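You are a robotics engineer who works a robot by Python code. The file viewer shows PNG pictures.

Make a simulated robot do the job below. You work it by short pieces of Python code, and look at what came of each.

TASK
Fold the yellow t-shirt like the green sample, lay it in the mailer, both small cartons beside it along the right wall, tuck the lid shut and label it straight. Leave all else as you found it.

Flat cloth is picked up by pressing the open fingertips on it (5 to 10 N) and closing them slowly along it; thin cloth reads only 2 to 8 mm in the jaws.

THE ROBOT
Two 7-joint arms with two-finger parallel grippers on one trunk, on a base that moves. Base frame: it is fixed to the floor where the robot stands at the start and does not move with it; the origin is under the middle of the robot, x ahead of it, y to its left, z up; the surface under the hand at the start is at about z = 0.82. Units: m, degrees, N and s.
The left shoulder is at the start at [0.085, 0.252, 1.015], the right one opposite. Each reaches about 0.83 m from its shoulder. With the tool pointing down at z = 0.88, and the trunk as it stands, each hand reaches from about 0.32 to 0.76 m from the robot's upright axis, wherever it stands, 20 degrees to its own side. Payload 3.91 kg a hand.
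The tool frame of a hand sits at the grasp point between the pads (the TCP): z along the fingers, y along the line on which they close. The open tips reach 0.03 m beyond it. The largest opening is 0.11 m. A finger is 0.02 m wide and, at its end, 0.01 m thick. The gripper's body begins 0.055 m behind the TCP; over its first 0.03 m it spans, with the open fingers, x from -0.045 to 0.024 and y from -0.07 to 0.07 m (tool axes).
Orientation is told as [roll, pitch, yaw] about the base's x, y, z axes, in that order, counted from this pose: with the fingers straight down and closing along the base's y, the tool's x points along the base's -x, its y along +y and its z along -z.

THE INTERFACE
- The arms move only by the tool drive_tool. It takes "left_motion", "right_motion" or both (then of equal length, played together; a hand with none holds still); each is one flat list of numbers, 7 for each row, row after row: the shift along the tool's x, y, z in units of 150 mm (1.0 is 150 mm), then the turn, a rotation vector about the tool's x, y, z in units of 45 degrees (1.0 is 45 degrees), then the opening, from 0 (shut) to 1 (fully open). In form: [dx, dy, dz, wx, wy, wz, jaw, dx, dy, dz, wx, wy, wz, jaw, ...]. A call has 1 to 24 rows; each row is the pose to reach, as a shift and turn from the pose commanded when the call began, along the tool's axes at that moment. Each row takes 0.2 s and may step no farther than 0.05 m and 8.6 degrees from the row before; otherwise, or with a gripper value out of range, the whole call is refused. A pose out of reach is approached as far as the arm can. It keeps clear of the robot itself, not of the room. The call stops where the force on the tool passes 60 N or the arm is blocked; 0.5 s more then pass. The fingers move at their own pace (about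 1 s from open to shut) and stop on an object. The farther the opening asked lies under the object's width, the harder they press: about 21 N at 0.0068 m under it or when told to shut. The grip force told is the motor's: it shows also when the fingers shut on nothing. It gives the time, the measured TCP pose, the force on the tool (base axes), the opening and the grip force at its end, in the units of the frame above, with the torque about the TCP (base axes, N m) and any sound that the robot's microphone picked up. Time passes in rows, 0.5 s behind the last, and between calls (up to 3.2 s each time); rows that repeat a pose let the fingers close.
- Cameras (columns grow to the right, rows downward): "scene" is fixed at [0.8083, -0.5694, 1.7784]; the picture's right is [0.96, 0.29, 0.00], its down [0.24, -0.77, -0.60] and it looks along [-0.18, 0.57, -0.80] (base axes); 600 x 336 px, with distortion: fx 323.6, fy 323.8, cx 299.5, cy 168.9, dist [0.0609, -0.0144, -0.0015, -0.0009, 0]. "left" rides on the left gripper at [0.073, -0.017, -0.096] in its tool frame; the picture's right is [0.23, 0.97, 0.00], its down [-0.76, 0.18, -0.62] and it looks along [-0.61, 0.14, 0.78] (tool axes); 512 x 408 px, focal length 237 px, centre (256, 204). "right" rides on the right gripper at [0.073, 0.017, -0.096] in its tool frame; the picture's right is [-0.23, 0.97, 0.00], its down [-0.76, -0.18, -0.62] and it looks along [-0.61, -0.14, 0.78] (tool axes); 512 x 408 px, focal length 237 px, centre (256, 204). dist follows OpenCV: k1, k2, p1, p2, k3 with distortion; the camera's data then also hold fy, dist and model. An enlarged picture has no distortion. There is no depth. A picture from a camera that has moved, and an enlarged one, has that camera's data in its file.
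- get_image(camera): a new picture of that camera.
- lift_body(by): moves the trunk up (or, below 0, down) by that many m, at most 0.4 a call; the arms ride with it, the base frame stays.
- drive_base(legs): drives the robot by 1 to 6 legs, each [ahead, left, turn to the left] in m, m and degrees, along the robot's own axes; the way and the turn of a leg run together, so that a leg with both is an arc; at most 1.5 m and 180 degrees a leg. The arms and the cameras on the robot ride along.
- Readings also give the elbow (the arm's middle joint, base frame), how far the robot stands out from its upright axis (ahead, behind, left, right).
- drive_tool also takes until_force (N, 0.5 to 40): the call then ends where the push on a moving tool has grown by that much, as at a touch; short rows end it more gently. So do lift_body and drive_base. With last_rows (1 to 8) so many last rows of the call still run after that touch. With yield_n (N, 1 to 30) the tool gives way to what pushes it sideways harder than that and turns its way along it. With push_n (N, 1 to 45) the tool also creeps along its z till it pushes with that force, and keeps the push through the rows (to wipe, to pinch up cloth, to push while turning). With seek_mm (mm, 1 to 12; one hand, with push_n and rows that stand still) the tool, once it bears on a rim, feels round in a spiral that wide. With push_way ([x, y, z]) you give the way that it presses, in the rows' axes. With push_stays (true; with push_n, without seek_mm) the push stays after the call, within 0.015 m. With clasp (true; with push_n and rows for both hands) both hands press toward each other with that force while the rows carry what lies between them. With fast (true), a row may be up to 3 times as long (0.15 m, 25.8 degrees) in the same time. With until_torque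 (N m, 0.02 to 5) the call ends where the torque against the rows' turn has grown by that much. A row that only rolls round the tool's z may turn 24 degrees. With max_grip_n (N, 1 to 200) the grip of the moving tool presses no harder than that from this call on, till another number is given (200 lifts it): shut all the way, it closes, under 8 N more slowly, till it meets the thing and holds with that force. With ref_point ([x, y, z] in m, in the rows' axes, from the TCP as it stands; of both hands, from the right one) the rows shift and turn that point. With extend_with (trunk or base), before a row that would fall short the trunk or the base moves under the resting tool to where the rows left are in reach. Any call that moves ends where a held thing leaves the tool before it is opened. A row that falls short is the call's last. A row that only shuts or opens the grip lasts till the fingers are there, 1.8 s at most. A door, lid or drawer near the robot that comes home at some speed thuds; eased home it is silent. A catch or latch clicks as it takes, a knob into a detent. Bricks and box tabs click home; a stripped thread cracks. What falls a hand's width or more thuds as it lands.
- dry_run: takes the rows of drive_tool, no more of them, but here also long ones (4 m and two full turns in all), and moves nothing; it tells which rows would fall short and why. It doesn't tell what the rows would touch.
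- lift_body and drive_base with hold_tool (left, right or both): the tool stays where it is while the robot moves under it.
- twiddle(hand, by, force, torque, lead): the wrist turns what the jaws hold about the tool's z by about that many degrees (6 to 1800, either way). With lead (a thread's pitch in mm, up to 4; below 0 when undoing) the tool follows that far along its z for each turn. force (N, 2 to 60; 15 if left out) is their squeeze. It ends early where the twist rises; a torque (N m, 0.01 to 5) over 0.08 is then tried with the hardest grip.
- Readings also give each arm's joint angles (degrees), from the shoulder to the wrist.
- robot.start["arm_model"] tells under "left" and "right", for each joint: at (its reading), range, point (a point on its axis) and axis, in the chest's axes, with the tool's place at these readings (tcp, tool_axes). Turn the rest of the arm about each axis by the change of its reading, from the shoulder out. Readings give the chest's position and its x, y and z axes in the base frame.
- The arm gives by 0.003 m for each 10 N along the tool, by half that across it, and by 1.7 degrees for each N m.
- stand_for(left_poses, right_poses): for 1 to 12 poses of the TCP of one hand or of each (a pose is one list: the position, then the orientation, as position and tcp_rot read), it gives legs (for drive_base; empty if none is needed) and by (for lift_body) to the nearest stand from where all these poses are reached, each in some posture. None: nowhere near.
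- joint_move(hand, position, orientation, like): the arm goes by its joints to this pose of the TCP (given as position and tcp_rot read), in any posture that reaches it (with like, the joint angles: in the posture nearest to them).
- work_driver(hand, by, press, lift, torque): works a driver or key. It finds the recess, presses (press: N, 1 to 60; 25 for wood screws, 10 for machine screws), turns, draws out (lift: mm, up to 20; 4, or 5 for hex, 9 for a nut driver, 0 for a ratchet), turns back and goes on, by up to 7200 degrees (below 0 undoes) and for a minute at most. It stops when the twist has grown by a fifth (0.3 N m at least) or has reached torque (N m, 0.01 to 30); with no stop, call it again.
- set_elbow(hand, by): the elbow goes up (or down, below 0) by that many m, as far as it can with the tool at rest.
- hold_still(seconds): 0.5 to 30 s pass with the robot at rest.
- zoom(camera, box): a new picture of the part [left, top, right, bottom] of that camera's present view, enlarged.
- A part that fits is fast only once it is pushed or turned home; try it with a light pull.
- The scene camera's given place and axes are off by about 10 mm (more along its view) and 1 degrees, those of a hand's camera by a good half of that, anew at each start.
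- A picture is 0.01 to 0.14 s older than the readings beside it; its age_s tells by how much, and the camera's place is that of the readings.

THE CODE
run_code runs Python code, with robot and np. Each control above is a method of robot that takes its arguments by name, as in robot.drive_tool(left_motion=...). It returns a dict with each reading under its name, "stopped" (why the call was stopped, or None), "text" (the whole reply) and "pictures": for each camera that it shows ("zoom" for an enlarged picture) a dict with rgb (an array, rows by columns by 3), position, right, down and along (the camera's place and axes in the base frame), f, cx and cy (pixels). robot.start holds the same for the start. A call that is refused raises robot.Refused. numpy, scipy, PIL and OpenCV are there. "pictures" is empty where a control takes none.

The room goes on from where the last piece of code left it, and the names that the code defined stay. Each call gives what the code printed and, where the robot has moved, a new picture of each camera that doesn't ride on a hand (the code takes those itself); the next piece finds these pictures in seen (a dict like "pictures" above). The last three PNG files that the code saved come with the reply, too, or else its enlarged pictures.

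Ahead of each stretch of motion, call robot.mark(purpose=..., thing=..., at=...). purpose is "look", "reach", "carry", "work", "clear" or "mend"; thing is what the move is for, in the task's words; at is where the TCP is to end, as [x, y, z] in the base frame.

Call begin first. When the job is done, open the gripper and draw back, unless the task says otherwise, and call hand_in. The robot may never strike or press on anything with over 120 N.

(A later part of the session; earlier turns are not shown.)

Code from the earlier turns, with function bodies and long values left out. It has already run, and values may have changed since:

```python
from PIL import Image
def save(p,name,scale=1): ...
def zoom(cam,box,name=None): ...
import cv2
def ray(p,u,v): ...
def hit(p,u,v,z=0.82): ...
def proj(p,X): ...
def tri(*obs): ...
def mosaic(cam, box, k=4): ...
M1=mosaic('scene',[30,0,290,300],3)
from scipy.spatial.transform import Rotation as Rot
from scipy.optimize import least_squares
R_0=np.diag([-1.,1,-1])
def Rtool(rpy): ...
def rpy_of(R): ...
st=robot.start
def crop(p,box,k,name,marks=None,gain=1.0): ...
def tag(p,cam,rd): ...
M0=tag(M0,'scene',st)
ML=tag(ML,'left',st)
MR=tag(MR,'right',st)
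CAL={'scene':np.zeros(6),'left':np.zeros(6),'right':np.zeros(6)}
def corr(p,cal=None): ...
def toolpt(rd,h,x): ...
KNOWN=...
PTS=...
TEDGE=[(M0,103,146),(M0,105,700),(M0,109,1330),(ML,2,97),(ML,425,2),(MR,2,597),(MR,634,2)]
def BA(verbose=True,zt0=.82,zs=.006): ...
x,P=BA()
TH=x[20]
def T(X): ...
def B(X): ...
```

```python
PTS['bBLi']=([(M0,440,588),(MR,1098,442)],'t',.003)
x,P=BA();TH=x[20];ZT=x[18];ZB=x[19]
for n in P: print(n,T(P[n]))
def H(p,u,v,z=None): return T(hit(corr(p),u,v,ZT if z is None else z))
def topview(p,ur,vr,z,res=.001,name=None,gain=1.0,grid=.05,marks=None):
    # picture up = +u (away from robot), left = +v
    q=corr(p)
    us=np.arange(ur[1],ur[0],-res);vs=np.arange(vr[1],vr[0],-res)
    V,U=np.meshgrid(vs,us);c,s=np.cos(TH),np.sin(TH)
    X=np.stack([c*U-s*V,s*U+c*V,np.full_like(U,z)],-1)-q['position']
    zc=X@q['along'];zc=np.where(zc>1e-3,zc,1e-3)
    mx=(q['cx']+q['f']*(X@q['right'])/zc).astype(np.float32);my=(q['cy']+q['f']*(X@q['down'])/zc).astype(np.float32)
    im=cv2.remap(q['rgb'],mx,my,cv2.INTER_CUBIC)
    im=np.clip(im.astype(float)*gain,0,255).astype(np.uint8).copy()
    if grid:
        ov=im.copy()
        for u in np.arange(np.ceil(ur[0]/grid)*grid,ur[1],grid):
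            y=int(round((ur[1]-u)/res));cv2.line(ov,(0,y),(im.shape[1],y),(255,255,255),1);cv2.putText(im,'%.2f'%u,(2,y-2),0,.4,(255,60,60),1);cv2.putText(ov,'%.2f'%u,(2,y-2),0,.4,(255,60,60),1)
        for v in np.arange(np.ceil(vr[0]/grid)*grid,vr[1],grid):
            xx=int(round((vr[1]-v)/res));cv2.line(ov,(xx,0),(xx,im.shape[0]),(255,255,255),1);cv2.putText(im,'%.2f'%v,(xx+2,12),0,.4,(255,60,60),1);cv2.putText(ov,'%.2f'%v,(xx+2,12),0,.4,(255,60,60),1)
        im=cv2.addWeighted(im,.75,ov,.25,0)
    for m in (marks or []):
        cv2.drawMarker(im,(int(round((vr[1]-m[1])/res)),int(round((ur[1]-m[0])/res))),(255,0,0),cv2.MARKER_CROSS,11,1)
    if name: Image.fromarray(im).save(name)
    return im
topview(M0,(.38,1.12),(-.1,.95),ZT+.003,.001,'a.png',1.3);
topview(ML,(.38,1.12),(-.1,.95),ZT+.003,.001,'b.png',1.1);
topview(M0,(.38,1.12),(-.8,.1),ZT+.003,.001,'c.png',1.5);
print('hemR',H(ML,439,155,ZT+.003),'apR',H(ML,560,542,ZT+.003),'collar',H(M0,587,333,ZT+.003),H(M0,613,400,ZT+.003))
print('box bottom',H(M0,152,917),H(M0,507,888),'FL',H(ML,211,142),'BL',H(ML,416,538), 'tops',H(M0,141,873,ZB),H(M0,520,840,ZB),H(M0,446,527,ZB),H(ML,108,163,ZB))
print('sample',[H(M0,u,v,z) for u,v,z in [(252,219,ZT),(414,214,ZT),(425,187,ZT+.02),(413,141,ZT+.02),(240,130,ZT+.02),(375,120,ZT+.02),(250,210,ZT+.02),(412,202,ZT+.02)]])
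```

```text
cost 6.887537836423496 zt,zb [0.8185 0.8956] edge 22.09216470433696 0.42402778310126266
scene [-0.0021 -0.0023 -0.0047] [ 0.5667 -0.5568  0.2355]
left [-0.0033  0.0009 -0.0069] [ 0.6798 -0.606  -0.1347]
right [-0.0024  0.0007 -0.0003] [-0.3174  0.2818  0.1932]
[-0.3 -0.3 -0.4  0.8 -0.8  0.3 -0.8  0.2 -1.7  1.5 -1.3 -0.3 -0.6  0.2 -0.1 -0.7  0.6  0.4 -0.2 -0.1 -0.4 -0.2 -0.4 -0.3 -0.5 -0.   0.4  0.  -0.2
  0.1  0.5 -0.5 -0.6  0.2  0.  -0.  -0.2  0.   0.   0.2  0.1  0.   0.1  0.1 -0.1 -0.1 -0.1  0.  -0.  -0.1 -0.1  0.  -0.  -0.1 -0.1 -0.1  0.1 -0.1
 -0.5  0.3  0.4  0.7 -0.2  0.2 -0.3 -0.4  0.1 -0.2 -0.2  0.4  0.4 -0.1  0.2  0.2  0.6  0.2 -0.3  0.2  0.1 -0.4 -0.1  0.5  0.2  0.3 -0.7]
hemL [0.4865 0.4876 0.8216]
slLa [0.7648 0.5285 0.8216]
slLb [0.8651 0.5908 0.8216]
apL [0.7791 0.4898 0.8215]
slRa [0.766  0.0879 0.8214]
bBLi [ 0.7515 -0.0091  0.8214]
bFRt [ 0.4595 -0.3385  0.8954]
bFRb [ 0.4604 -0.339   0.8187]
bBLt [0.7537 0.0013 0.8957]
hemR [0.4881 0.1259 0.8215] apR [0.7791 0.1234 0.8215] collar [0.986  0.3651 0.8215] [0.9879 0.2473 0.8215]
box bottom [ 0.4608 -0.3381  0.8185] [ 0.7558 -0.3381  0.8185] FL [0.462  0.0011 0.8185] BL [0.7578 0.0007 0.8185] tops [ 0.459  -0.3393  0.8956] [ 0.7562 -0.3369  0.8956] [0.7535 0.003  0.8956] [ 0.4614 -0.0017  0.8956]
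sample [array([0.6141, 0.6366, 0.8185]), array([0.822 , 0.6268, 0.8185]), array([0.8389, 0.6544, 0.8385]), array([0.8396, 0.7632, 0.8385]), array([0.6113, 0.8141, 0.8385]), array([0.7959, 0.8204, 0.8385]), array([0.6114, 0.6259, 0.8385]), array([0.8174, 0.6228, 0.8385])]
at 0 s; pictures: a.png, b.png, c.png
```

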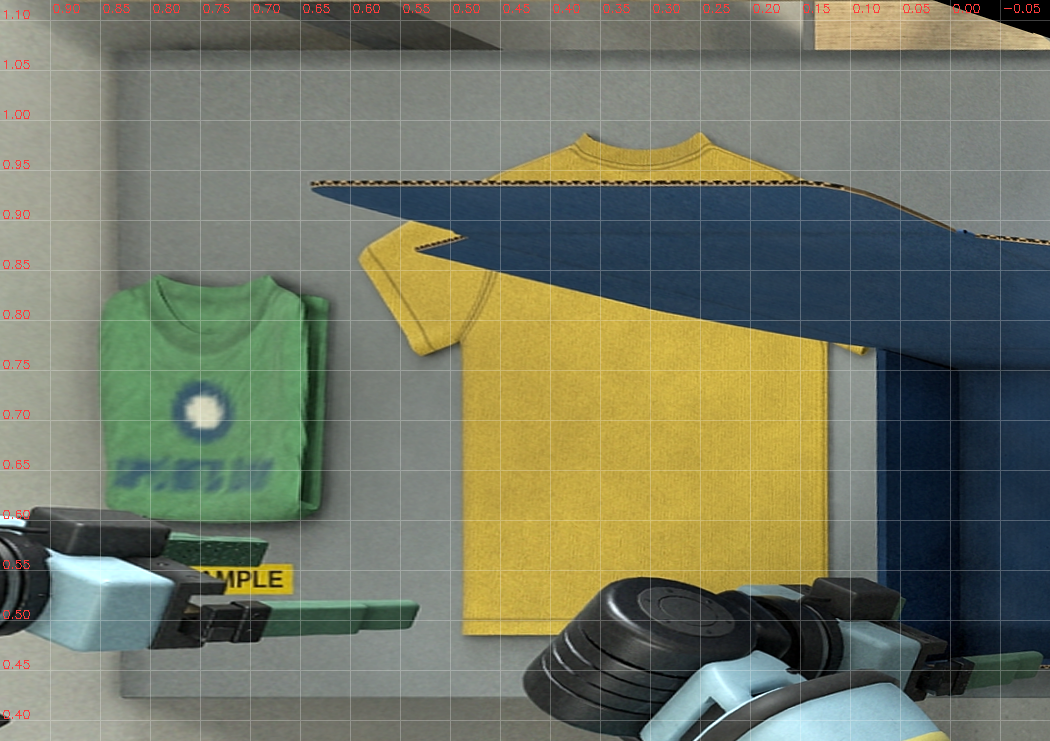

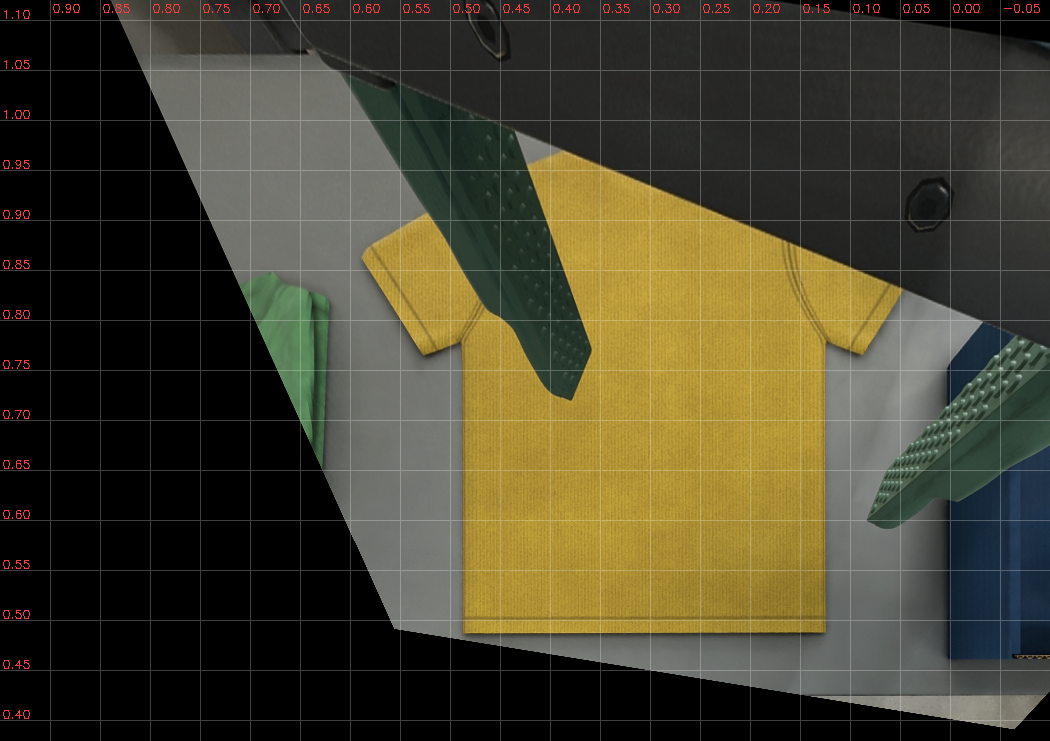

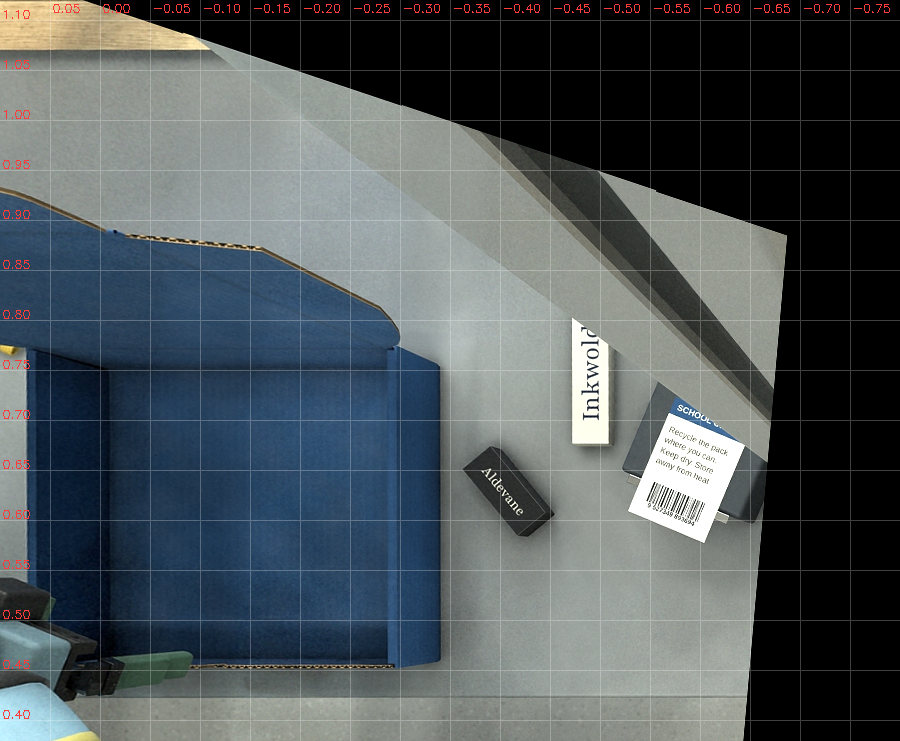

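```python
AM=robot.start['arm_model']
def fk_chest(h,q):
    m=AM[h];R=np.eye(3);t=np.zeros(3);pts=[];axs=[]
    for i in range(7):
        a=np.array(m['axis'][i]);a=a/np.linalg.norm(a);p=np.array(m['point'][i])
        pts.append(R@p+t);axs.append(R@a)
        Ri=Rot.from_rotvec(a*np.radians(q[i]-m['at'][i])).as_matrix()
        t=R@(p-Ri@p)+t;R=R@Ri
    return R@np.array(m['tcp'])+t,R@np.array(m['tool_axes']).T,np.array(pts),np.array(axs)
Cp=np.array(st['chest position']);CR=np.array(st['chest axes']).T
for h in('left','right'):
    p,R,pts,axs=fk_chest(h,st[h+'_joint angles']);print(Cp+CR@p,rpy_of(CR@R));print(Cp+pts@CR.T)
    print(np.linalg.norm(pts[3]-pts[1]),np.linalg.norm(pts[5]-pts[3]),np.linalg.norm(p-pts[5]))
M1=tag(M1,'scene',st)
def res(x):
    x1,x2,w,hh=x;r=[]
    for (a,b),uv in zip([(x1,-w),(x1,w),(x2,w),(x2,-w)],[(135,355),(330,160),(500,278),(350,472)]):
        r+=list(proj(corr(M1),Cp+CR@np.array([a,b,hh]))-uv)
    return r
s=least_squares(res,[-.1,.1,.15,.1]);print(s.x,s.fun)
def hit_y(p,u,v,y):
    o,d=ray(corr(p),u,v);return o+d*(y-o[1])/d[1]
print('knee',hit_y(M1,520,712,-.11),hit_y(M1,585,583,.11),'head',hit_y(M1,335,405,-.15),hit_y(M1,400,275,-.15))
def pose(u,v,z,yaw=0,roll=0,pitch=0):
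    R=Rot.from_euler('z',TH).as_matrix()@Rtool([roll,pitch,yaw]);return list(B([u,v,z]))+list(rpy_of(R))
for L,Rr in [([pose(.86,.555,.85),pose(.86,.06,.85)],[pose(.51,.47,.85),pose(.51,.14,.85)]),([pose(.95,.39,.85)],[pose(.95,.22,.85)])]:
    print(robot.stand_for(left_poses=L,right_poses=Rr)['text'])
```

```text
[0.4074 0.4226 1.1035] [ 0.1046 -0.0495  0.0225]
[[0.085  0.182  1.0153]
 [0.085  0.252  1.0153]
 [0.085  0.328  1.08  ]
 [0.1136 0.4996 1.2378]
 [0.2109 0.4895 1.2694]
 [0.4072 0.4223 1.2935]
 [0.4073 0.4224 1.2385]]
0.33414707769545815 0.3087064309119084 0.18998055162937125
[0.5191 0.0315 1.0288] [-0.4913  0.0875 -0.0693]
[[ 0.085  -0.182   1.0153]
 [ 0.085  -0.252   1.0153]
 [ 0.1745 -0.257   1.0593]
 [ 0.385  -0.2389  1.1619]
 [ 0.4448 -0.1597  1.1886]
 [ 0.5195  0.0331  1.2188]
 [ 0.5193  0.0326  1.1638]]
0.33419857832357724 0.3087190479546304 0.1899948946702851
[-0.1114  0.09    0.1491  0.1244] [ 0.2974 -4.3221  1.4559  2.0365 -0.0457 -0.5279 -1.5785  3.2574]
knee [ 0.2112 -0.11    0.4861] [0.2154 0.11   0.5059] head [ 0.2493 -0.15    1.1852] [ 0.3786 -0.15    1.3537]
legs: None
by: None
legs: [[0.225, 0.375, 0.0], [0.0, 0.0, 15.0]]
by: 0.1
at 0 s; pictures: scene
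```

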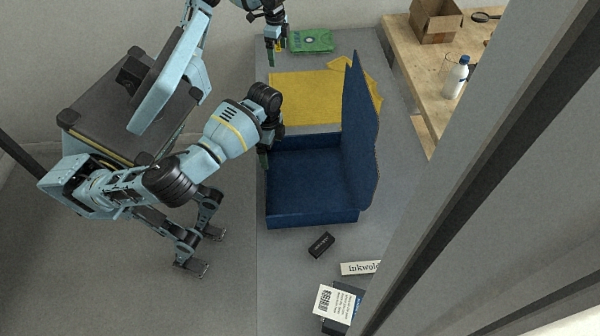

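```python
RD=dict(robot.start)
def Rz(d): return Rot.from_euler('z',d,degrees=True).as_matrix()
def Rx(d): return Rot.from_euler('x',d,degrees=True).as_matrix()
def Ry(d): return Rot.from_euler('y',d,degrees=True).as_matrix()
RT=Rz(np.degrees(TH))
def cur(h,rd=None):
    rd=rd or RD
    return T(rd[h+'_position']),RT.T@Rtool(rd[h+'_tcp_rot'])
def ori(yaw=0,fwd=0,side=0):
    # table axes. fwd>0: fingers point away from the robot (+u); side>0: fingers point to +v
    return Rx(side)@Ry(-fwd)@Rz(yaw)@R_0
def rows_from(p0,R0,poses):
    out=[]
    for p,R,j in poses:
        out+=list(R0.T@(np.asarray(p)-p0)/.15)+list(Rot.from_matrix(R0.T@R).as_rotvec()/np.radians(45))+[float(np.clip(j,0,1))]
    return [float(a) for a in out]
def stance(rd=None):
    rd=rd or RD;x,y,hd=rd['robot x, y, heading'];t=T([x,y,0]);return t[0],t[1],hd-np.degrees(TH)
def dry(L=None,R=None,at=None):
    kw={}
    for h,ps in(('left',L),('right',R)):
        if ps is None: continue
        if at is not None:
            u,v,hd=stance();D=Rz(hd-at[2])
            ps=[(D@(np.asarray(p)-[at[0],at[1],0])+[u,v,0],D@Rr,j) for p,Rr,j in ps]
        kw[h+'_motion']=rows_from(*cur(h),ps)
    return robot.dry_run(**kw)
print(stance(),cur('left'),ori(0,30)[:,2])
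def P_(u,v,z,yaw=0,fwd=0,side=0,j=.5): return (np.array([u,v,z]),ori(yaw,fwd,side),j)
for at in [(.17,.42,-20),(.17,.35,-10)]:
    L=[P_(.855,.555,.92,0,30),P_(.855,.555,.845,0,30),P_(.855,.40,.97,0,30),P_(.855,.255,.86,0,30)]
    R=[P_(.51,.465,.92,0,-10),P_(.51,.465,.85,0,-10),P_(.51,.40,.92,0,-10),P_(.51,.345,.86,0,-10)]
    r=dry(L,R,at);print(at,r['text'])
print(r.keys())
```

```text
(np.float64(-0.002084284202829228), np.float64(-0.0008807720260297387), np.float64(-21.792164704336958)) (array([0.5363, 0.2385, 1.1039]), array([[-0.9272,  0.3745,  0.0023],
       [ 0.3745,  0.9272,  0.001 ],
       [-0.0017,  0.0017, -1.    ]])) [ 0.5    0.    -0.866]
(0.17, 0.42, -20) left hand would fall short: row 4 (row 4: joint 2 at its end (1 is at the shoulder); short by 0.165 m and 0.0 degrees; the last pose is in reach with the trunk moved by 0.05 m; with extend_with the robot looks for a place from which the rows are in reach)
right hand would fall short: row 1, 2, 3 (row 1: the arm would meet the robot's body; short by 0.057 m and 5.0 degrees; another posture of the arm reaches the last pose; with extend_with the robot looks for a place from which the rows are in reach)
(0.17, 0.35, -10) left hand would fall short: row 3, 4 (row 3: joint 2 at its end (1 is at the shoulder); short by 0.026 m and 0.0 degrees; the last pose is in reach with the trunk moved by 0.05 m; with extend_with the robot looks for a place from which the rows are in reach)
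right hand would fall short: row 1, 2, 3 (row 1: the arm would meet the robot's body; short by 0.067 m and 3.0 degrees; another posture of the arm reaches the last pose; with extend_with the robot looks for a place from which the rows are in reach)
dict_keys(['stopped', 'text', 'left hand would fall short', 'right hand would fall short', 'pictures'])
at 0 s; pictures: scene
```

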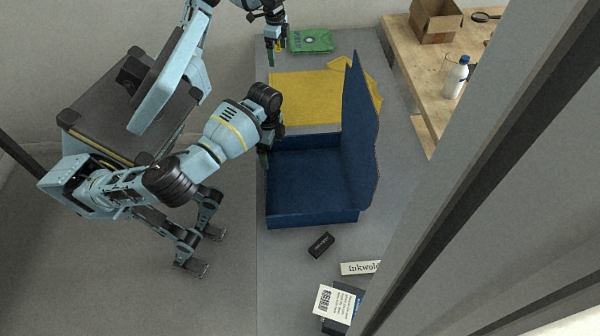

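```python
def toB(P):
    return [float(a) for a in list(B(P[0]))+list(rpy_of(RT@P[1]))]
def sf(L=None,R=None):
    kw={}
    if L: kw['left_poses']=[toB(p) for p in L]
    if R: kw['right_poses']=[toB(p) for p in R]
    r=robot.stand_for(**kw)
    if r['legs'] is None: return None
    u,v,hd=stance()
    for a,l,t in r['legs']:
        d=Rz(hd+t/2)@np.array([a,l,0]);u+=d[0];v+=d[1];hd+=t
    return np.round([u,v,hd,r['by']],3)
for fw,bk in[(0,0),(30,0),(30,-15),(40,-20)]:
    F=[P_(.855,.555,.845,0,fw),P_(.855,.40,.97,0,fw),P_(.855,.255,.86,0,fw)]
    N=[P_(.51,.465,.85,0,bk),P_(.51,.40,.92,0,bk),P_(.51,.345,.86,0,bk)]
    print(fw,bk,'leftfold L far',sf(F,N),'R far',sf(N,F))
    F=[P_(.855,.058,.845,0,fw),P_(.855,.21,.97,0,fw),P_(.855,.36,.86,0,fw)]
    N=[P_(.51,.148,.85,0,bk),P_(.51,.21,.92,0,bk),P_(.51,.27,.86,0,bk)]
    print(fw,bk,'rightfold L far',sf(F,N),'R far',sf(N,F))
for u in(.9,1.0,1.1,1.2,1.3):
    print(u,sf([P_(u,.5,.85)],[P_(u,.1,.85)]))
```

```text
0 0 leftfold L far [  0.262   0.459 -21.792   0.1  ] R far [ 0.276  0.292 38.208  0.1  ]
0 0 rightfold L far [  0.249   0.222 -21.792   0.1  ] R far [ 0.263  0.055 38.208  0.1  ]
30 0 leftfold L far [  0.193   0.487 -36.792   0.1  ] R far [ 0.276  0.292 38.208  0.1  ]
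30 0 rightfold L far [  0.249   0.222 -21.792   0.1  ] R far [ 0.276  0.292 -6.792  0.1  ]
30 -15 leftfold L far [  0.332   0.431 -21.792   0.2  ] R far [0.262 0.459 8.208 0.1  ]
30 -15 rightfold L far [  0.249   0.222 -21.792   0.1  ] R far [ 0.276  0.292 -6.792  0.1  ]
40 -20 leftfold L far [  0.262   0.459 -21.792   0.1  ] R far [0.262 0.459 8.208 0.1  ]
40 -20 rightfold L far [  0.249   0.222 -21.792   0.1  ] R far [ 0.304  0.361 -6.792  0.1  ]
0.9 [ 0.346  0.264 -6.792  0.1  ]
1.0 None
1.1 None
1.2 None
1.3 None
at 0 s; pictures: scene
```

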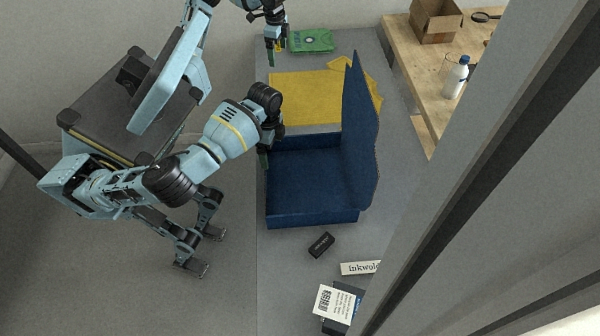

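```python
for u in(.92,.94,.96,.98,1.0,1.05):
    print(u,sf([P_(u,.15,.85)],[P_(u,-.2,.85)]),sf([P_(u,.4,.85)],[P_(u,.2,.85)]),sf([P_(u,.3,.85)],None))
print('behind')
for u in(-.9,-1.0,-1.1,-1.2,-1.3):
    print(u,sf([P_(u,-.2,.85,180)],[P_(u,.2,.85,180)]))
for v in(-.9,-1.0,-1.1,-1.2,-1.3):
    print(v,sf([P_(0,v,.85,-90)],[P_(-.4,v,.85,-90)]))
```

```text
0.92 [ 0.36   0.097 -6.792  0.1  ] [0.346 0.264 8.208 0.1  ] [  0.263   0.055 -21.792   0.   ]
0.94 [ 0.36   0.097 -6.792  0.1  ] [ 0.346  0.264 -6.792  0.1  ] [  0.263   0.055 -21.792   0.   ]
0.96 [ 0.36   0.097 -6.792  0.1  ] [ 0.346  0.264 -6.792  0.1  ] [  0.263   0.055 -21.792   0.   ]
0.98 [ 0.36   0.097 -6.792  0.1  ] [ 0.402  0.403 -6.792  0.2  ] [  0.318   0.194 -21.792   0.1  ]
1.0 [ 0.36   0.097 -6.792  0.1  ] None [  0.249   0.222 -51.792   0.1  ]
1.05 None None [  0.318   0.194 -51.792   0.2  ]
behind
-0.9 None
-1.0 None
-1.1 None
-1.2 None
-1.3 None
-0.9 [ -0.211  -0.321 -81.792  -0.1  ]
-1.0 [   0.068   -0.433 -111.792   -0.1  ]
-1.1 None
-1.2 [   0.249   -0.99  -111.792    0.1  ]
-1.3 [   0.249   -0.99  -111.792    0.   ]
at 0 s; pictures: scene
```

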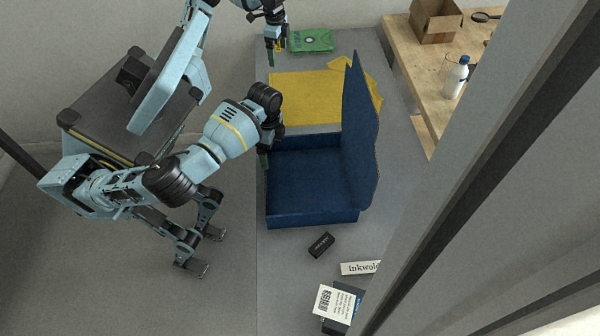

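```python
def upd(r,show=True):
    global RD
    for k,v in r.items():
        if k not in('pictures',): RD[k]=v
    if show:
        print('t',r.get('time_s'),'stopped:',r.get('stopped'))
        for h in('left','right'):
            p,R=cur(h)
            print(h,'T',p,'z',R[:,2].round(2),'y',R[:,1].round(2),'F',(RT.T@np.array(RD[h+'_contact_force'])).round(1),'w',RD[h+'_width'],'g',RD[h+'_grasp_force'],'q',RD[h+'_joint angles'],'elb',T(RD[h+'_elbow']).round(3))
        print('stance',np.round(stance(),3),'chest',T(RD['chest position']).round(3),'pitch',round(np.degrees(np.arcsin(-RD['chest axes'][0][2])),1),'travel',RD['trunk travel left (down, up)'])
        known=set(robot.start.keys())
        for k in r:
            if k not in known: print('  ',k,':',r[k])
    return r
print('wall',H(M1,200,440,0),H(M1,600,418,0))
robot.mark(purpose='reach',thing='yellow t-shirt',at=[0.407,0.423,1.204])
r=upd(robot.lift_body(by=0.1));print(r['text'])
```

```text
wall [-0.8423  0.866   0.    ] [0.1361 0.8469 0.    ]
t 1.8 stopped: None
left T [0.5368 0.239  1.2035] z [ 0.  0. -1.] y [0.38 0.93 0.  ] F [ 0.  -0.2  0. ] w 0.1099 g 0.0 q [22.7, 127.8, 25.8, 96.0, 129.8, -100.3, 20.7] elb [0.302 0.425 1.32 ]
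right T [ 0.4931 -0.1656  1.1281] z [-0.   -0.01 -1.  ] y [ 0.38  0.93 -0.01] F [0. 0. 0.] w 0.1099 g 0.0 q [136.2, 0.4, -77.1, 65.0, -79.3, 109.0, -111.6] elb [ 0.272 -0.353  1.215]
stance [ -0.002  -0.001 -21.792] chest [ 0.048 -0.019  1.119] pitch 29.1 travel [-0.375, 0.139]
time_s: 1.8
left_position: [0.4075, 0.4233, 1.2035]
left_tcp_rot: [0.1, 0.0, 0.0]
left_contact_force: [0.1, -0.2, 0.0]
left_ft_torque: [0.03, 0.02, 0.0]
left_width: 0.1099
left_grasp_force: 0.0
left_joint angles: [22.7, 127.8, 25.8, 96.0, 129.8, -100.3, 20.7]
left_elbow: [0.1198, 0.5072, 1.3199]
right_position: [0.5192, 0.032, 1.1281]
right_tcp_rot: [-0.4, 0.1, 0.0]
right_contact_force: [0.0, 0.0, 0.0]
right_ft_torque: [0.01, 0.0, 0.0]
right_width: 0.1099
right_grasp_force: 0.0
right_joint angles: [136.2, 0.4, -77.1, 65.0, -79.3, 109.0, -111.6]
right_elbow: [0.3851, -0.2249, 1.215]
trunk travel left (down, up): [-0.375, 0.139]
robot x, y, heading: [-0.0015, -0.0016, 0.3]
stands out: [0.57, 0.3, 0.59, 0.31]
chest position: [0.052, 0.0001, 1.1194]
chest axes: [[0.8742, -0.0001, -0.4856], [0.0, 1.0, -0.0001], [0.4856, 0.0001, 0.8742]]
at 2 s; pictures: scene
```

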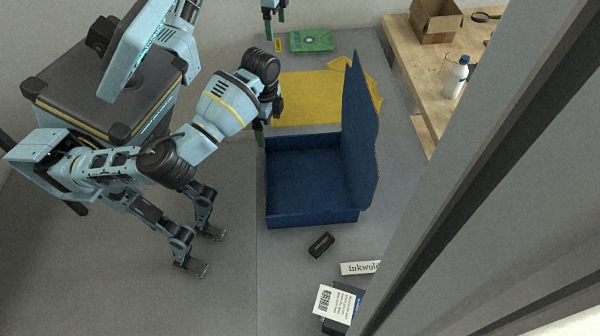

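```python
def chestT(at=None):
    p=T(RD['chest position']);R=RT.T@np.array(RD['chest axes']).T
    if at is not None:
        u,v,hd=stance();D=Rz(at[2]-hd);p=D@(p-[u,v,0])+[at[0],at[1],0];R=D@R
    return p,R
def fk(h,q,at=None):
    c,C=chestT(at);p,R,pts,axs=fk_chest(h,q);return c+C@p,C@R,c+pts@C.T,axs@C.T
def ik(h,P,q0,at=None,iters=40,qpref=None):
    rng=np.array(AM[h]['range']);q=np.array(q0,float)
    for it in range(iters):
        p,R,pts,axs=fk(h,q,at)
        e=np.r_[P[0]-p,.25*Rot.from_matrix(P[1]@R.T).as_rotvec()]
        if np.linalg.norm(e)<2e-4 and (qpref is None or it>15): break
        J=np.r_[np.cross(axs,p-pts).T,.25*axs.T]
        free=np.ones(7,bool)
        for _ in range(3):
            Jf=J*free;Ji=Jf.T@np.linalg.inv(Jf@Jf.T+1e-4*np.eye(6));dq=Ji@e
            if qpref is not None and it<15: dq+=(np.eye(7)-Ji@Jf)@(np.radians(np.array(qpref)-q)*free)*.4
            dq=np.degrees(dq);dq*=min(1,15/max(1e-9,abs(dq).max()))
            bad=((q+dq<rng[:,0]+2)&(dq<0)|(q+dq>rng[:,1]-2)&(dq>0))&free
            if not bad.any(): break
            free&=~bad
        q=np.clip(q+dq,rng[:,0]+1,rng[:,1]-1)
    p,R,pts,axs=fk(h,q,at)
    return q,np.linalg.norm(np.r_[P[0]-p,.25*Rot.from_matrix(P[1]@R.T).as_rotvec()]),pts
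def sols(h,P,at=None,n=60,seed=0):
    rg=np.random.default_rng(seed);rng=np.array(AM[h]['range']);out=[]
    for i in range(n):
        q,e,pts=ik(h,P,rg.uniform(rng[:,0],rng[:,1]),at,60)
        if e<1e-3: out.append((q,pts[3],np.minimum(q-rng[:,0],rng[:,1]-q).min()))
    return out
def tip(u,v,z,yaw=0,fwd=0,side=0,j=.3):
    R=ori(yaw,fwd,side);return (np.array([u,v,z])-.03*R[:,2],R,j)
z0=ZT+.003
# side>0: fingers point to +v (hand leans to -v)
F1=[tip(.85,.56,z0+.06,90,0,-15),tip(.85,.56,z0,90,0,-15),tip(.85,.41,z0+.12,90,0,-5),tip(.85,.25,z0+.01,90,0,5)]
N1=[tip(.51,.475,z0+.06,-90,0,15),tip(.51,.475,z0,-90,0,15),tip(.51,.41,z0+.06,-90,0,35),tip(.51,.335,z0+.01,-90,0,50)]
F2=[tip(.85,.053,z0+.06,90,0,-30),tip(.85,.053,z0,90,0,-30),tip(.85,.2,z0+.12,90,0,-35),tip(.85,.36,z0+.01,90,0,-45)]
N2=[tip(.51,.138,z0+.06,-90,0,20),tip(.51,.138,z0,-90,0,20),tip(.51,.2,z0+.06,-90,0,0),tip(.51,.275,z0+.01,-90,0,-25)]
print(sf(F1,N1),sf(F2,N2),sf(F1+F2,N1+N2))
for at in[(.24,.40,-20),(.24,.36,-15),(.22,.38,-20),(.22,.34,-10),(.2,.36,-15),(.2,.4,-25)]:
    print(at);print('  ',dry(None,N1,at)['text'][:230]);print('  ',dry(None,N2,at)['text'][:230])
    q=[140,20,60,70,60,90,0]
    print('  ',[round(float(np.linalg.norm(P[0]-.19*P[1][:,2]-fk('left',q,at)[2][1])),3) for P in F1+F2])
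```

```text
[  0.263   0.459 -36.792   0.   ] [  0.332   0.431 -36.792   0.1  ] [  0.332   0.431 -36.792   0.1  ]
(0.24, 0.4, -20)
   every row is in reach
   every row is in reach
   [0.456, 0.462, 0.494, 0.598, 0.642, 0.648, 0.539, 0.482]
(0.24, 0.36, -15)
   every row is in reach
   every row is in reach
   [0.476, 0.482, 0.502, 0.596, 0.637, 0.643, 0.541, 0.495]
(0.22, 0.38, -20)
   every row is in reach
   every row is in reach
   [0.476, 0.482, 0.506, 0.601, 0.642, 0.649, 0.545, 0.497]
(0.22, 0.34, -10)
   every row is in reach
   every row is in reach
   [0.517, 0.522, 0.538, 0.623, 0.662, 0.668, 0.573, 0.533]
(0.2, 0.36, -15)
   every row is in reach
   every row is in reach
   [0.516, 0.521, 0.54, 0.628, 0.667, 0.673, 0.577, 0.534]
(0.2, 0.4, -25)
   every row is in reach
   every row is in reach
   [0.478, 0.484, 0.509, 0.606, 0.648, 0.654, 0.55, 0.5]
at 2 s; pictures: scene
```

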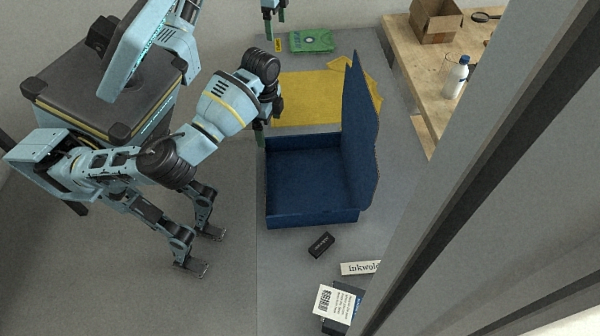

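```python
for at in[(.26,.36,-20),(.28,.36,-20),(.26,.33,-20),(.25,.35,-22),(.28,.34,-12),(.27,.35,-15),(.3,.36,-15)]:
    print(at);print('  ',dry(None,N1,at)['text'][:160]);print('  ',dry(None,N2,at)['text'][:160])
    q=[140,20,60,70,60,90,0]
    print('  ',[round(float(np.linalg.norm(P[0]-.19*P[1][:,2]-fk('left',q,at)[2][1])),3) for P in F1+F2])
at=(.26,.35,-18)
for nm,P in(('F1',F1[1]),('F1e',F1[3]),('F2',F2[1]),('F2e',F2[3])):
    S=sols('left',P,at,50);S.sort(key=lambda s:(s[0][1]>90,np.sign(s[0][2]),s[1][2]))
    print(nm)
    for q,e,m in S:
        if q[1]<90 and m>4: print('  ',q.round(0),e.round(2),round(m))
```

```text
(0.26, 0.36, -20)
   right hand would fall short: row 1 (row 1: the arm would meet the robot's body; short by 0.012 m and 2.0 degrees; another posture of the arm reaches the last po
   every row is in reach
   [0.438, 0.444, 0.461, 0.557, 0.599, 0.606, 0.501, 0.456]
(0.28, 0.36, -20)
   right hand would fall short: row 1 (row 1: the arm would meet the robot's body; short by 0.043 m and 7.0 degrees; another posture of the arm reaches the last po
   every row is in reach
   [0.418, 0.424, 0.443, 0.542, 0.585, 0.592, 0.484, 0.437]
(0.26, 0.33, -20)
   right hand would fall short: row 1, 2 (row 1: the arm would meet the robot's body; short by 0.085 m and 14.0 degrees; another posture of the arm reaches the las
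   every row is in reach
   [0.442, 0.448, 0.453, 0.539, 0.579, 0.586, 0.487, 0.453]
(0.25, 0.35, -22)
   right hand would fall short: row 1, 2 (row 1: the arm would meet the robot's body; short by 0.048 m and 8.0 degrees; another posture of the arm reaches the last
   every row is in reach
   [0.442, 0.448, 0.459, 0.55, 0.591, 0.598, 0.496, 0.457]
(0.28, 0.34, -12)
   right hand would fall short: row 1 (row 1: the arm would meet the robot's body; short by 0.019 m and 4.0 degrees; another posture of the arm reaches the last po
   right hand would fall short: row 1, 2, 3, 4 (row 1: joint 4 at its end (1 is at the shoulder); short by 0.049 m and 10.0 degrees; another posture of the arm rea
   [0.449, 0.455, 0.472, 0.566, 0.607, 0.614, 0.51, 0.467]
(0.27, 0.35, -15)
   every row is in reach
   right hand would fall short: row 1, 2, 3 (row 1: joint 4 at its end (1 is at the shoulder); short by 0.021 m and 4.0 degrees; another posture of the arm reaches
   [0.447, 0.453, 0.471, 0.566, 0.608, 0.615, 0.51, 0.465]
(0.3, 0.36, -15)
   right hand would fall short: row 1, 2 (row 1: the arm would meet the robot's body; short by 0.048 m and 8.0 degrees; another posture of the arm reaches the last
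   right hand would fall short: row 1, 2, 3, 4 (row 1: joint 4 at its end (1 is at the shoulder); short by 0.056 m and 11.0 degrees; another posture of the arm rea
   [0.416, 0.423, 0.446, 0.549, 0.593, 0.6, 0.489, 0.438]
F1
   [  54.   44.   -5.  102. -117.  111.  -53.] [0.6  0.74 0.9 ] 4
   [  54.   44.   -5.  102.   63. -110.  128.] [0.6  0.74 0.9 ] 5
   [  55.   48.  -10.  101. -113.  106.  -51.] [0.6  0.76 0.92] 9
   [  55.   49.  -11.  101. -112.  105.  -50.] [0.6  0.76 0.92] 10
   [  55.   49.  -11.  101.   68. -105.  130.] [0.6  0.77 0.92] 10
   [  57.   53.  -16.  101. -108.  101.  -48.] [0.6  0.78 0.94] 14
   [  61.   59.  -26.  101. -103.   94.  -46.] [0.61 0.8  0.97] 21
   [ 63.  61. -29. 102.  79. -92. 134.] [0.61 0.8  0.98] 23
   [  64.   62.  -32.  101. -100.   90.  -46.] [0.61 0.8  0.99] 25
   [ 73.  67. -44. 101. -95.  84. -45.] [0.61 0.81 1.02] 31
   [113.  72. -95. 101.  97. -69. 135.] [0.63 0.82 1.09] 37
   [114.  72. -97. 101. -83.  68. -45.] [0.63 0.82 1.09] 43
   [114.  72. -97. 101. -83.  68. -45.] [0.63 0.82 1.1 ] 43
   [ 118.   72. -101.  101.   98.  -67.  135.] [0.63 0.82 1.1 ] 37
   [ 128.   71. -114.  101.  101.  -63.  134.] [0.63 0.82 1.12] 33
   [ 147.   66. -140.  101.  -70.   54.  -49.] [0.64 0.8  1.16] 7
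   [ 149.   65. -143.  101.  111.  -53.  131.] [0.64 0.8  1.17] 4
   [131. -19. 118. 101. -89. -78.  28.] [0.68 0.39 1.16] 4
   [ 131.  -19.  118.  101.   90.   78. -152.] [0.68 0.39 1.16] 4
   [132. -18. 119. 101. -90. -77.  28.] [0.69 0.39 1.17] 5
   [ 141.  -12.  131.  101.   81.   65. -151.] [0.69 0.43 1.22] 11
F1e
   [  94.    8.  -56.   70. -128.  111.  -24.] [0.71 0.5  0.98] 4
   [  94.    8.  -56.   70. -128.  111.  -24.] [0.71 0.5  0.98] 4
   [  94.    9.  -56.   70. -127.  111.  -24.] [0.71 0.5  0.98] 4
   [  95.    9.  -59.   70.   55. -109.  157.] [0.71 0.5  0.99] 6
   [  97.   11.  -63.   70.   60. -107.  158.] [0.72 0.5  1.  ] 8
   [ 104.   13.  -75.   70. -110.  100.  -18.] [0.73 0.51 1.03] 15
   [105.  13. -76.  70.  72. -99. 162.] [0.73 0.51 1.03] 10
   [107.  14. -80.  70.  75. -97. 163.] [0.73 0.52 1.04] 9
   [107.  14. -80.  70.  75. -97. 163.] [0.73 0.52 1.05] 9
   [113.  14. -90.  70.  83. -91. 164.] [0.74 0.52 1.07] 8
   [118.  14. -99.  70. -89.  86. -16.] [0.74 0.51 1.1 ] 29
   [ 125.   12. -111.   70.  -79.   79.  -17.] [0.73 0.51 1.13] 35
   [ 133.    8. -126.   70.  -65.   69.  -20.] [0.73 0.49 1.17] 21
   [ 135.    6. -130.   70.  -61.   67.  -21.] [0.72 0.48 1.18] 17
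   [ 139.    2. -140.   70.  131.  -61.  154.] [0.71 0.46 1.2 ] 7
F2
   [  84.  -19.  -16.   49. -155.   85.  -44.] [0.63 0.37 0.96] 4
   [ 85. -19. -17.  49.  25. -84. 136.] [0.63 0.37 0.96] 4
   [  85.  -19.  -17.   48. -155.   84.  -44.] [0.63 0.37 0.96] 4
   [  85.  -17.  -20.   48. -152.   84.  -42.] [0.64 0.38 0.96] 6
   [  87.  -13.  -31.   48. -141.   81.  -38.] [0.65 0.39 0.96] 10
   [ 88. -12. -34.  48.  42. -80. 143.] [0.66 0.4  0.96] 11
   [ 88. -11. -35.  49.  43. -80. 144.] [0.66 0.4  0.97] 12
   [  91.   -8.  -44.   48. -128.   76.  -33.] [0.67 0.41 0.97] 15
   [ 91.  -8. -45.  48.  52. -76. 147.] [0.67 0.41 0.98] 15
   [ 94.  -6. -53.  48.  60. -73. 149.] [0.68 0.42 0.99] 17
   [  97.   -4.  -62.   48. -112.   69.  -29.] [0.69 0.43 1.  ] 19
   [ 99.  -3. -67.  49.  73. -67. 152.] [0.69 0.43 1.01] 20
   [104.  -1. -79.  49. -95.  61. -27.] [0.7  0.43 1.03] 22
   [107.  -1. -85.  48. -90.  59. -27.] [0.71 0.43 1.04] 22
   [108.  -1. -88.  48.  94. -57. 153.] [0.71 0.43 1.05] 19
   [110.  -1. -93.  48.  98. -55. 153.] [0.71 0.43 1.06] 19
   [111.  -1. -96.  48. -79.  53. -27.] [0.71 0.43 1.06] 22
   [ 114.   -1. -102.   48.  -72.   51.  -28.] [0.71 0.43 1.07] 22
   [ 117.   -2. -110.   48.  -63.   47.  -30.] [0.71 0.43 1.09] 21
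F2e
   [  55.   18.   -2.   99. -118.   99.  -50.] [0.6  0.61 0.84] 16
   [ 55.  20.  -3.  99.  63. -98. 130.] [0.6  0.62 0.84] 17
   [ 61.  40. -26.  99. -99.  76. -43.] [0.63 0.71 0.9 ] 39
   [ 65.  44. -33.  99.  85. -71. 138.] [0.63 0.73 0.92] 34
   [ 66.  45. -35.  99. -94.  70. -42.] [0.64 0.73 0.93] 45
   [ 73.  51. -47.  99. -88.  62. -42.] [0.65 0.75 0.96] 45
   [ 79.  54. -56.  99.  96. -57. 138.] [0.65 0.75 0.98] 34
   [ 90.  57. -73.  99. 103. -49. 136.] [0.67 0.76 1.02] 36
   [103.  58. -89.  99. 111. -42. 133.] [0.67 0.76 1.05] 39
   [105.  58. -93.  99. 113. -41. 132.] [0.68 0.76 1.06] 40
   [110.  58. -99.  99. -64.  38. -49.] [0.68 0.76 1.07] 45
   [ 115.   57. -106.   99.  121.  -36.  128.] [0.68 0.76 1.09] 41
   [ 120.   56. -113.   99.  -54.   33.  -55.] [0.69 0.75 1.1 ] 34
   [ 127.   54. -123.   99.  135.  -29.  119.] [0.69 0.74 1.12] 24
   [ 128.   54. -123.   99.  -45.   29.  -61.] [0.69 0.74 1.13] 24
   [ 129.   54. -125.   99.  137.  -29.  118.] [0.69 0.74 1.13] 22
   [ 133.   51. -132.   99.  -34.   26.  -69.] [0.7  0.73 1.15] 15
   [ 138.   48. -139.   99.  -22.   24.  -79.] [0.7  0.72 1.16] 8
   [  56.    8.    8.   99.   51. -109.  123.] [0.59 0.56 0.83] 6
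   [  56.    8.    8.   99. -129.  108.  -57.] [0.59 0.56 0.83] 7
   [  55.   14.    2.   99. -122.  103.  -53.] [0.59 0.59 0.83] 12
   [  55.   14.    2.   99.   58. -103.  127.] [0.59 0.59 0.83] 12
   [  55.   15.    1.   99.   59. -102.  128.] [0.59 0.6  0.83] 13
at 2 s; pictures: scene
```

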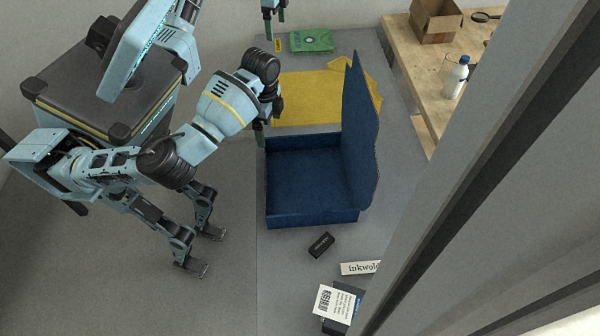

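```python
F1=[tip(.85,.56,z0+.06,90,0,0),tip(.85,.56,z0,90,0,0),tip(.85,.41,z0+.12,90,0,0),tip(.85,.25,z0+.01,90,0,5)]
N1=[tip(.55,.44,z0+.07,-90,0,20),tip(.51,.475,z0+.02,-90,0,20),tip(.51,.475,z0,-90,0,20),tip(.51,.41,z0+.06,-90,0,35),tip(.51,.335,z0+.01,-90,0,50)]
for at in[(.23,.31,-8),(.24,.31,-8),(.25,.31,-5),(.24,.29,-3),(.25,.29,0),(.24,.32,-12)]:
    print(at);print('  ',dry(None,N1,at)['text'][:160])
    q=[120,50,-100,80,100,-70,135];out=[]
    for P in F1:
        q,e,pts=ik('left',P,q,at);out.append((round(e,3),q.round(0),pts[3].round(2)))
    for o in out[1::2]: print('    ',o)
q0=np.array(RD['left_joint angles'])
for tgt in [(.56,.23,1.13),(.60,.22,1.12)]:
  for qp in ([130,60,-115,95,110,-80,120],[110,65,-90,95,100,-80,120]):
    Pt=(np.array(tgt),ori(76,0,0),.3)
    q1,e,pts=ik('left',Pt,qp,qpref=qp);print(tgt,q1.round(0),e,pts[3])
    for s in(.25,.5,.75):
        p,R,pts,_=fk('left',q0+(q1-q0)*s);print('    ',p.round(2),R[:,2].round(2),pts[3].round(2))
```

```text
(0.23, 0.31, -8)
   every row is in reach
     (np.float64(0.0), array([ 121.,   48., -105.,   84.,   93.,  -77.,  133.]), array([0.61, 0.74, 1.11]))
     (np.float64(0.0), array([ 119.,   -1., -104.,   49.,   96.,  -84.,  148.]), array([0.66, 0.47, 1.1 ]))
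(0.24, 0.31, -8)
   every row is in reach
     (np.float64(0.0), array([ 122.,   50., -106.,   86.,   93.,  -76.,  135.]), array([0.62, 0.75, 1.11]))
     (np.float64(0.0), array([ 119.,    1., -104.,   53.,   96.,  -84.,  150.]), array([0.67, 0.48, 1.1 ]))
(0.25, 0.31, -5)
   every row is in reach
     (np.float64(0.0), array([ 121.,   46., -105.,   86.,   93.,  -77.,  135.]), array([0.62, 0.75, 1.11]))
     (np.float64(0.0), array([ 119.,   -4., -104.,   51.,   96.,  -84.,  149.]), array([0.67, 0.48, 1.1 ]))
(0.24, 0.29, -3)
   every row is in reach
     (np.float64(0.0), array([ 121.,   43., -105.,   80.,   94.,  -77.,  130.]), array([0.6 , 0.73, 1.11]))
     (np.float64(0.0), array([ 119.,   -5., -104.,   47.,   96.,  -84.,  145.]), array([0.65, 0.46, 1.1 ]))
(0.25, 0.29, 0)
   every row is in reach
     (np.float64(0.0), array([ 120.,   39., -104.,   79.,   94.,  -77.,  130.]), array([0.6 , 0.73, 1.11]))
     (np.float64(0.0), array([ 118.,  -10., -104.,   44.,   96.,  -84.,  144.]), array([0.64, 0.46, 1.1 ]))
(0.24, 0.32, -12)
   every row is in reach
     (np.float64(0.0), array([ 122.,   56., -106.,   91.,   92.,  -76.,  137.]), array([0.63, 0.76, 1.11]))
     (np.float64(0.0), array([ 120.,    6., -104.,   59.,   96.,  -83.,  155.]), array([0.69, 0.49, 1.11]))
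(0.56, 0.23, 1.13) [ 159.   70. -103.  101.  109. -112.  131.] 2.7959470789178636e-07 [0.377  0.4457 1.1961]
     [0.51 0.36 1.16] [ 0.01 -0.19 -0.98] [0.24 0.5  1.24]
     [0.52 0.36 1.09] [-0.07 -0.35 -0.93] [0.27 0.52 1.15]
     [0.55 0.28 1.08] [-0.13 -0.29 -0.95] [0.34 0.49 1.13]
(0.56, 0.23, 1.13) [ 164.   69. -109.  101.  110. -110.  131.] 8.663525988365212e-07 [0.3724 0.4465 1.2047]
     [0.51 0.37 1.16] [ 0.01 -0.21 -0.98] [0.24 0.51 1.24]
     [0.52 0.36 1.09] [-0.07 -0.37 -0.93] [0.27 0.52 1.14]
     [0.55 0.28 1.08] [-0.13 -0.3  -0.94] [0.34 0.49 1.13]
(0.6, 0.22, 1.12) [ 157.   65. -106.   93.  107. -108.  126.] 1.3325285045889693e-07 [0.3937 0.425  1.2063]
     [0.52 0.37 1.16] [ 0.02 -0.22 -0.98] [0.25 0.51 1.23]
     [0.54 0.36 1.07] [-0.07 -0.39 -0.92] [0.28 0.52 1.14]
     [0.58 0.28 1.06] [-0.14 -0.31 -0.94] [0.36 0.48 1.12]
(0.6, 0.22, 1.12) [ 147.   66.  -92.   93.  103. -113.  128.] 7.126215039767709e-07 [0.403  0.4229 1.1859]
     [0.53 0.37 1.16] [ 0.02 -0.19 -0.98] [0.25 0.5  1.24]
     [0.54 0.37 1.08] [-0.06 -0.34 -0.94] [0.28 0.52 1.14]
     [0.58 0.29 1.07] [-0.12 -0.29 -0.95] [0.35 0.48 1.12]
at 2 s; pictures: scene
```

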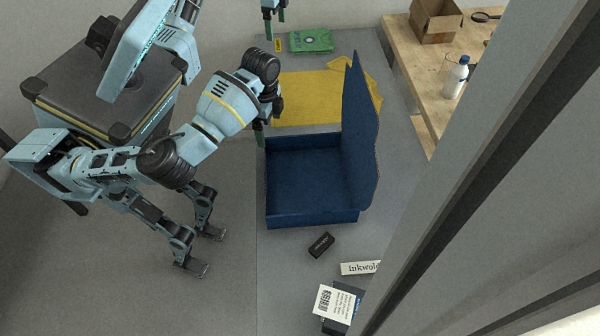

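```python
from scipy.spatial.transform import Slerp
from scipy.interpolate import PchipInterpolator
JAW={'left':1.0,'right':1.0}
def mark(purpose,thing,p): robot.mark(purpose=purpose,thing=thing,at=[float(a) for a in B(p)])
def plan(L=None,R=None,step=.04,ang=7.5,n=None,ease=True,smooth=True):
    # waypoints (p,R,jaw) in table axes, same count for both hands -> lists of poses, one per row
    W={h:[cur(h)+(JAW[h],)]+list(w) for h,w in(('left',L),('right',R)) if w is not None}
    m=len(next(iter(W.values())))
    seg=np.array([max(max(np.linalg.norm(w[i+1][0]-w[i][0])/step,np.degrees(Rot.from_matrix(w[i][1].T@w[i+1][1]).magnitude())/ang,.3) for w in W.values()) for i in range(m-1)])
    s=np.r_[0,np.cumsum(seg)]
    N=n or int(np.ceil(s[-1]+(1.0 if ease else 0)))
    while True:
        wv=np.ones(N)
        if ease and N>=3: wv[0]=.55;wv[-1]=.45
        ts=np.minimum(np.cumsum(wv)/wv.sum()*s[-1],s[-1])
        out={};ok=True
        for h,w in W.items():
            ps=np.array([a[0] for a in w])
            pp=PchipInterpolator(s,ps)(ts) if (smooth and m>2) else np.stack([np.interp(ts,s,ps[:,k]) for k in range(3)],1)
            RR=Slerp(s,Rot.from_matrix([a[1] for a in w]))(ts).as_matrix()
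            jj=np.interp(ts,s,[a[2] for a in w])
            out[h]=list(zip(pp,RR,jj))
            if np.linalg.norm(np.diff(np.r_[ps[:1],pp],axis=0),axis=1).max()>.048: ok=False
            Ra=np.r_[[w[0][1]],RR]
            if max(np.degrees(Rot.from_matrix(Ra[i].T@Ra[i+1]).magnitude()) for i in range(N))>8.4: ok=False
        if ok: return out
        N+=1
def run(pl,show=True,check=True,**kw):
    N=len(next(iter(pl.values())));k=int(np.ceil(N/24));cuts=np.linspace(0,N,k+1).round().astype(int)
    for a,b in zip(cuts[:-1],cuts[1:]):
        args={h+'_motion':rows_from(*cur(h),ps[a:b]) for h,ps in pl.items()}
        if check:
            d=robot.dry_run(**args)
            if 'fall short' in d['text']: print('NOT RUN:',d['text']);raise RuntimeError('out of reach')
        r=robot.drive_tool(**args,**kw);upd(r,show and b==N or bool(r['stopped']))
        if r['stopped']:
            for h in pl: JAW[h]=pl[h][b-1][2] if abs(pl[h][b-1][2]-pl[h][a][2])<1e-6 else RD[h+'_width']/.11
            return r
        for h in pl: JAW[h]=pl[h][b-1][2]
    return r
def go(L=None,R=None,step=.04,ang=7.5,n=None,ease=True,smooth=True,show=True,check=True,**kw):
    return run(plan(L,R,step,ang,n,ease,smooth),show,check,**kw)
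def leg_to(u,v,hd,frm=None):
    u0,v0,h0=frm or stance();t=hd-h0
    d=Rz(-(h0+t/2))@np.array([u-u0,v-v0,0]);a=np.radians(t)/2
    if abs(a)>1e-4: d=d*a/np.sin(a)
    return [float(d[0]),float(d[1]),float(t)]
def after(h,at):
    u,v,hd=stance();return Rz(at[2]-hd)@(cur(h)[0]-[u,v,0])+[at[0],at[1],0]
def drive(u,v,hd,**kw): return upd(robot.drive_base(legs=[leg_to(u,v,hd)],**kw))
def pic(cam):
    return tag(robot.get_image(camera=cam)['pictures'][cam],cam,RD)
def mos(cam,box=None,k=None):
    if cam=='scene': return tag(mosaic(cam,box or [230,0,430,336],k or 4),cam,RD)
    return tag(mosaic(cam,box or [0,0,512,300],k or 2.5),cam,RD)
at=(0.0,.12,-3)
mark('reach','yellow t-shirt',after('left',at))
drive(*at)
A=pic('left');save(A,'l.png',2);A2=pic('right');save(A2,'r.png',2)
```

```text
t 3.9 stopped: None
left T [0.4292 0.5243 1.2038] z [ 0.  0. -1.] y [0.05 1.   0.  ] F [ 0.1  0.1 -0.1] w 0.1099 g 0.1 q [22.8, 127.8, 25.9, 96.1, 129.8, -100.3, 20.8] elb [0.146 0.622 1.32 ]
right T [0.5216 0.1285 1.1289] z [-0.   -0.01 -1.  ] y [ 0.05  1.   -0.01] F [-0.1  0.2  0.2] w 0.1099 g 0.1 q [136.3, 0.4, -77.1, 65.1, -79.3, 109.0, -111.5] elb [ 0.376 -0.122  1.215]
stance [ 0.004  0.123 -2.792] chest [0.054 0.12  1.12 ] pitch 29.0 travel [-0.374, 0.14]
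at 4 s; pictures: scene, l.png, r.png
```

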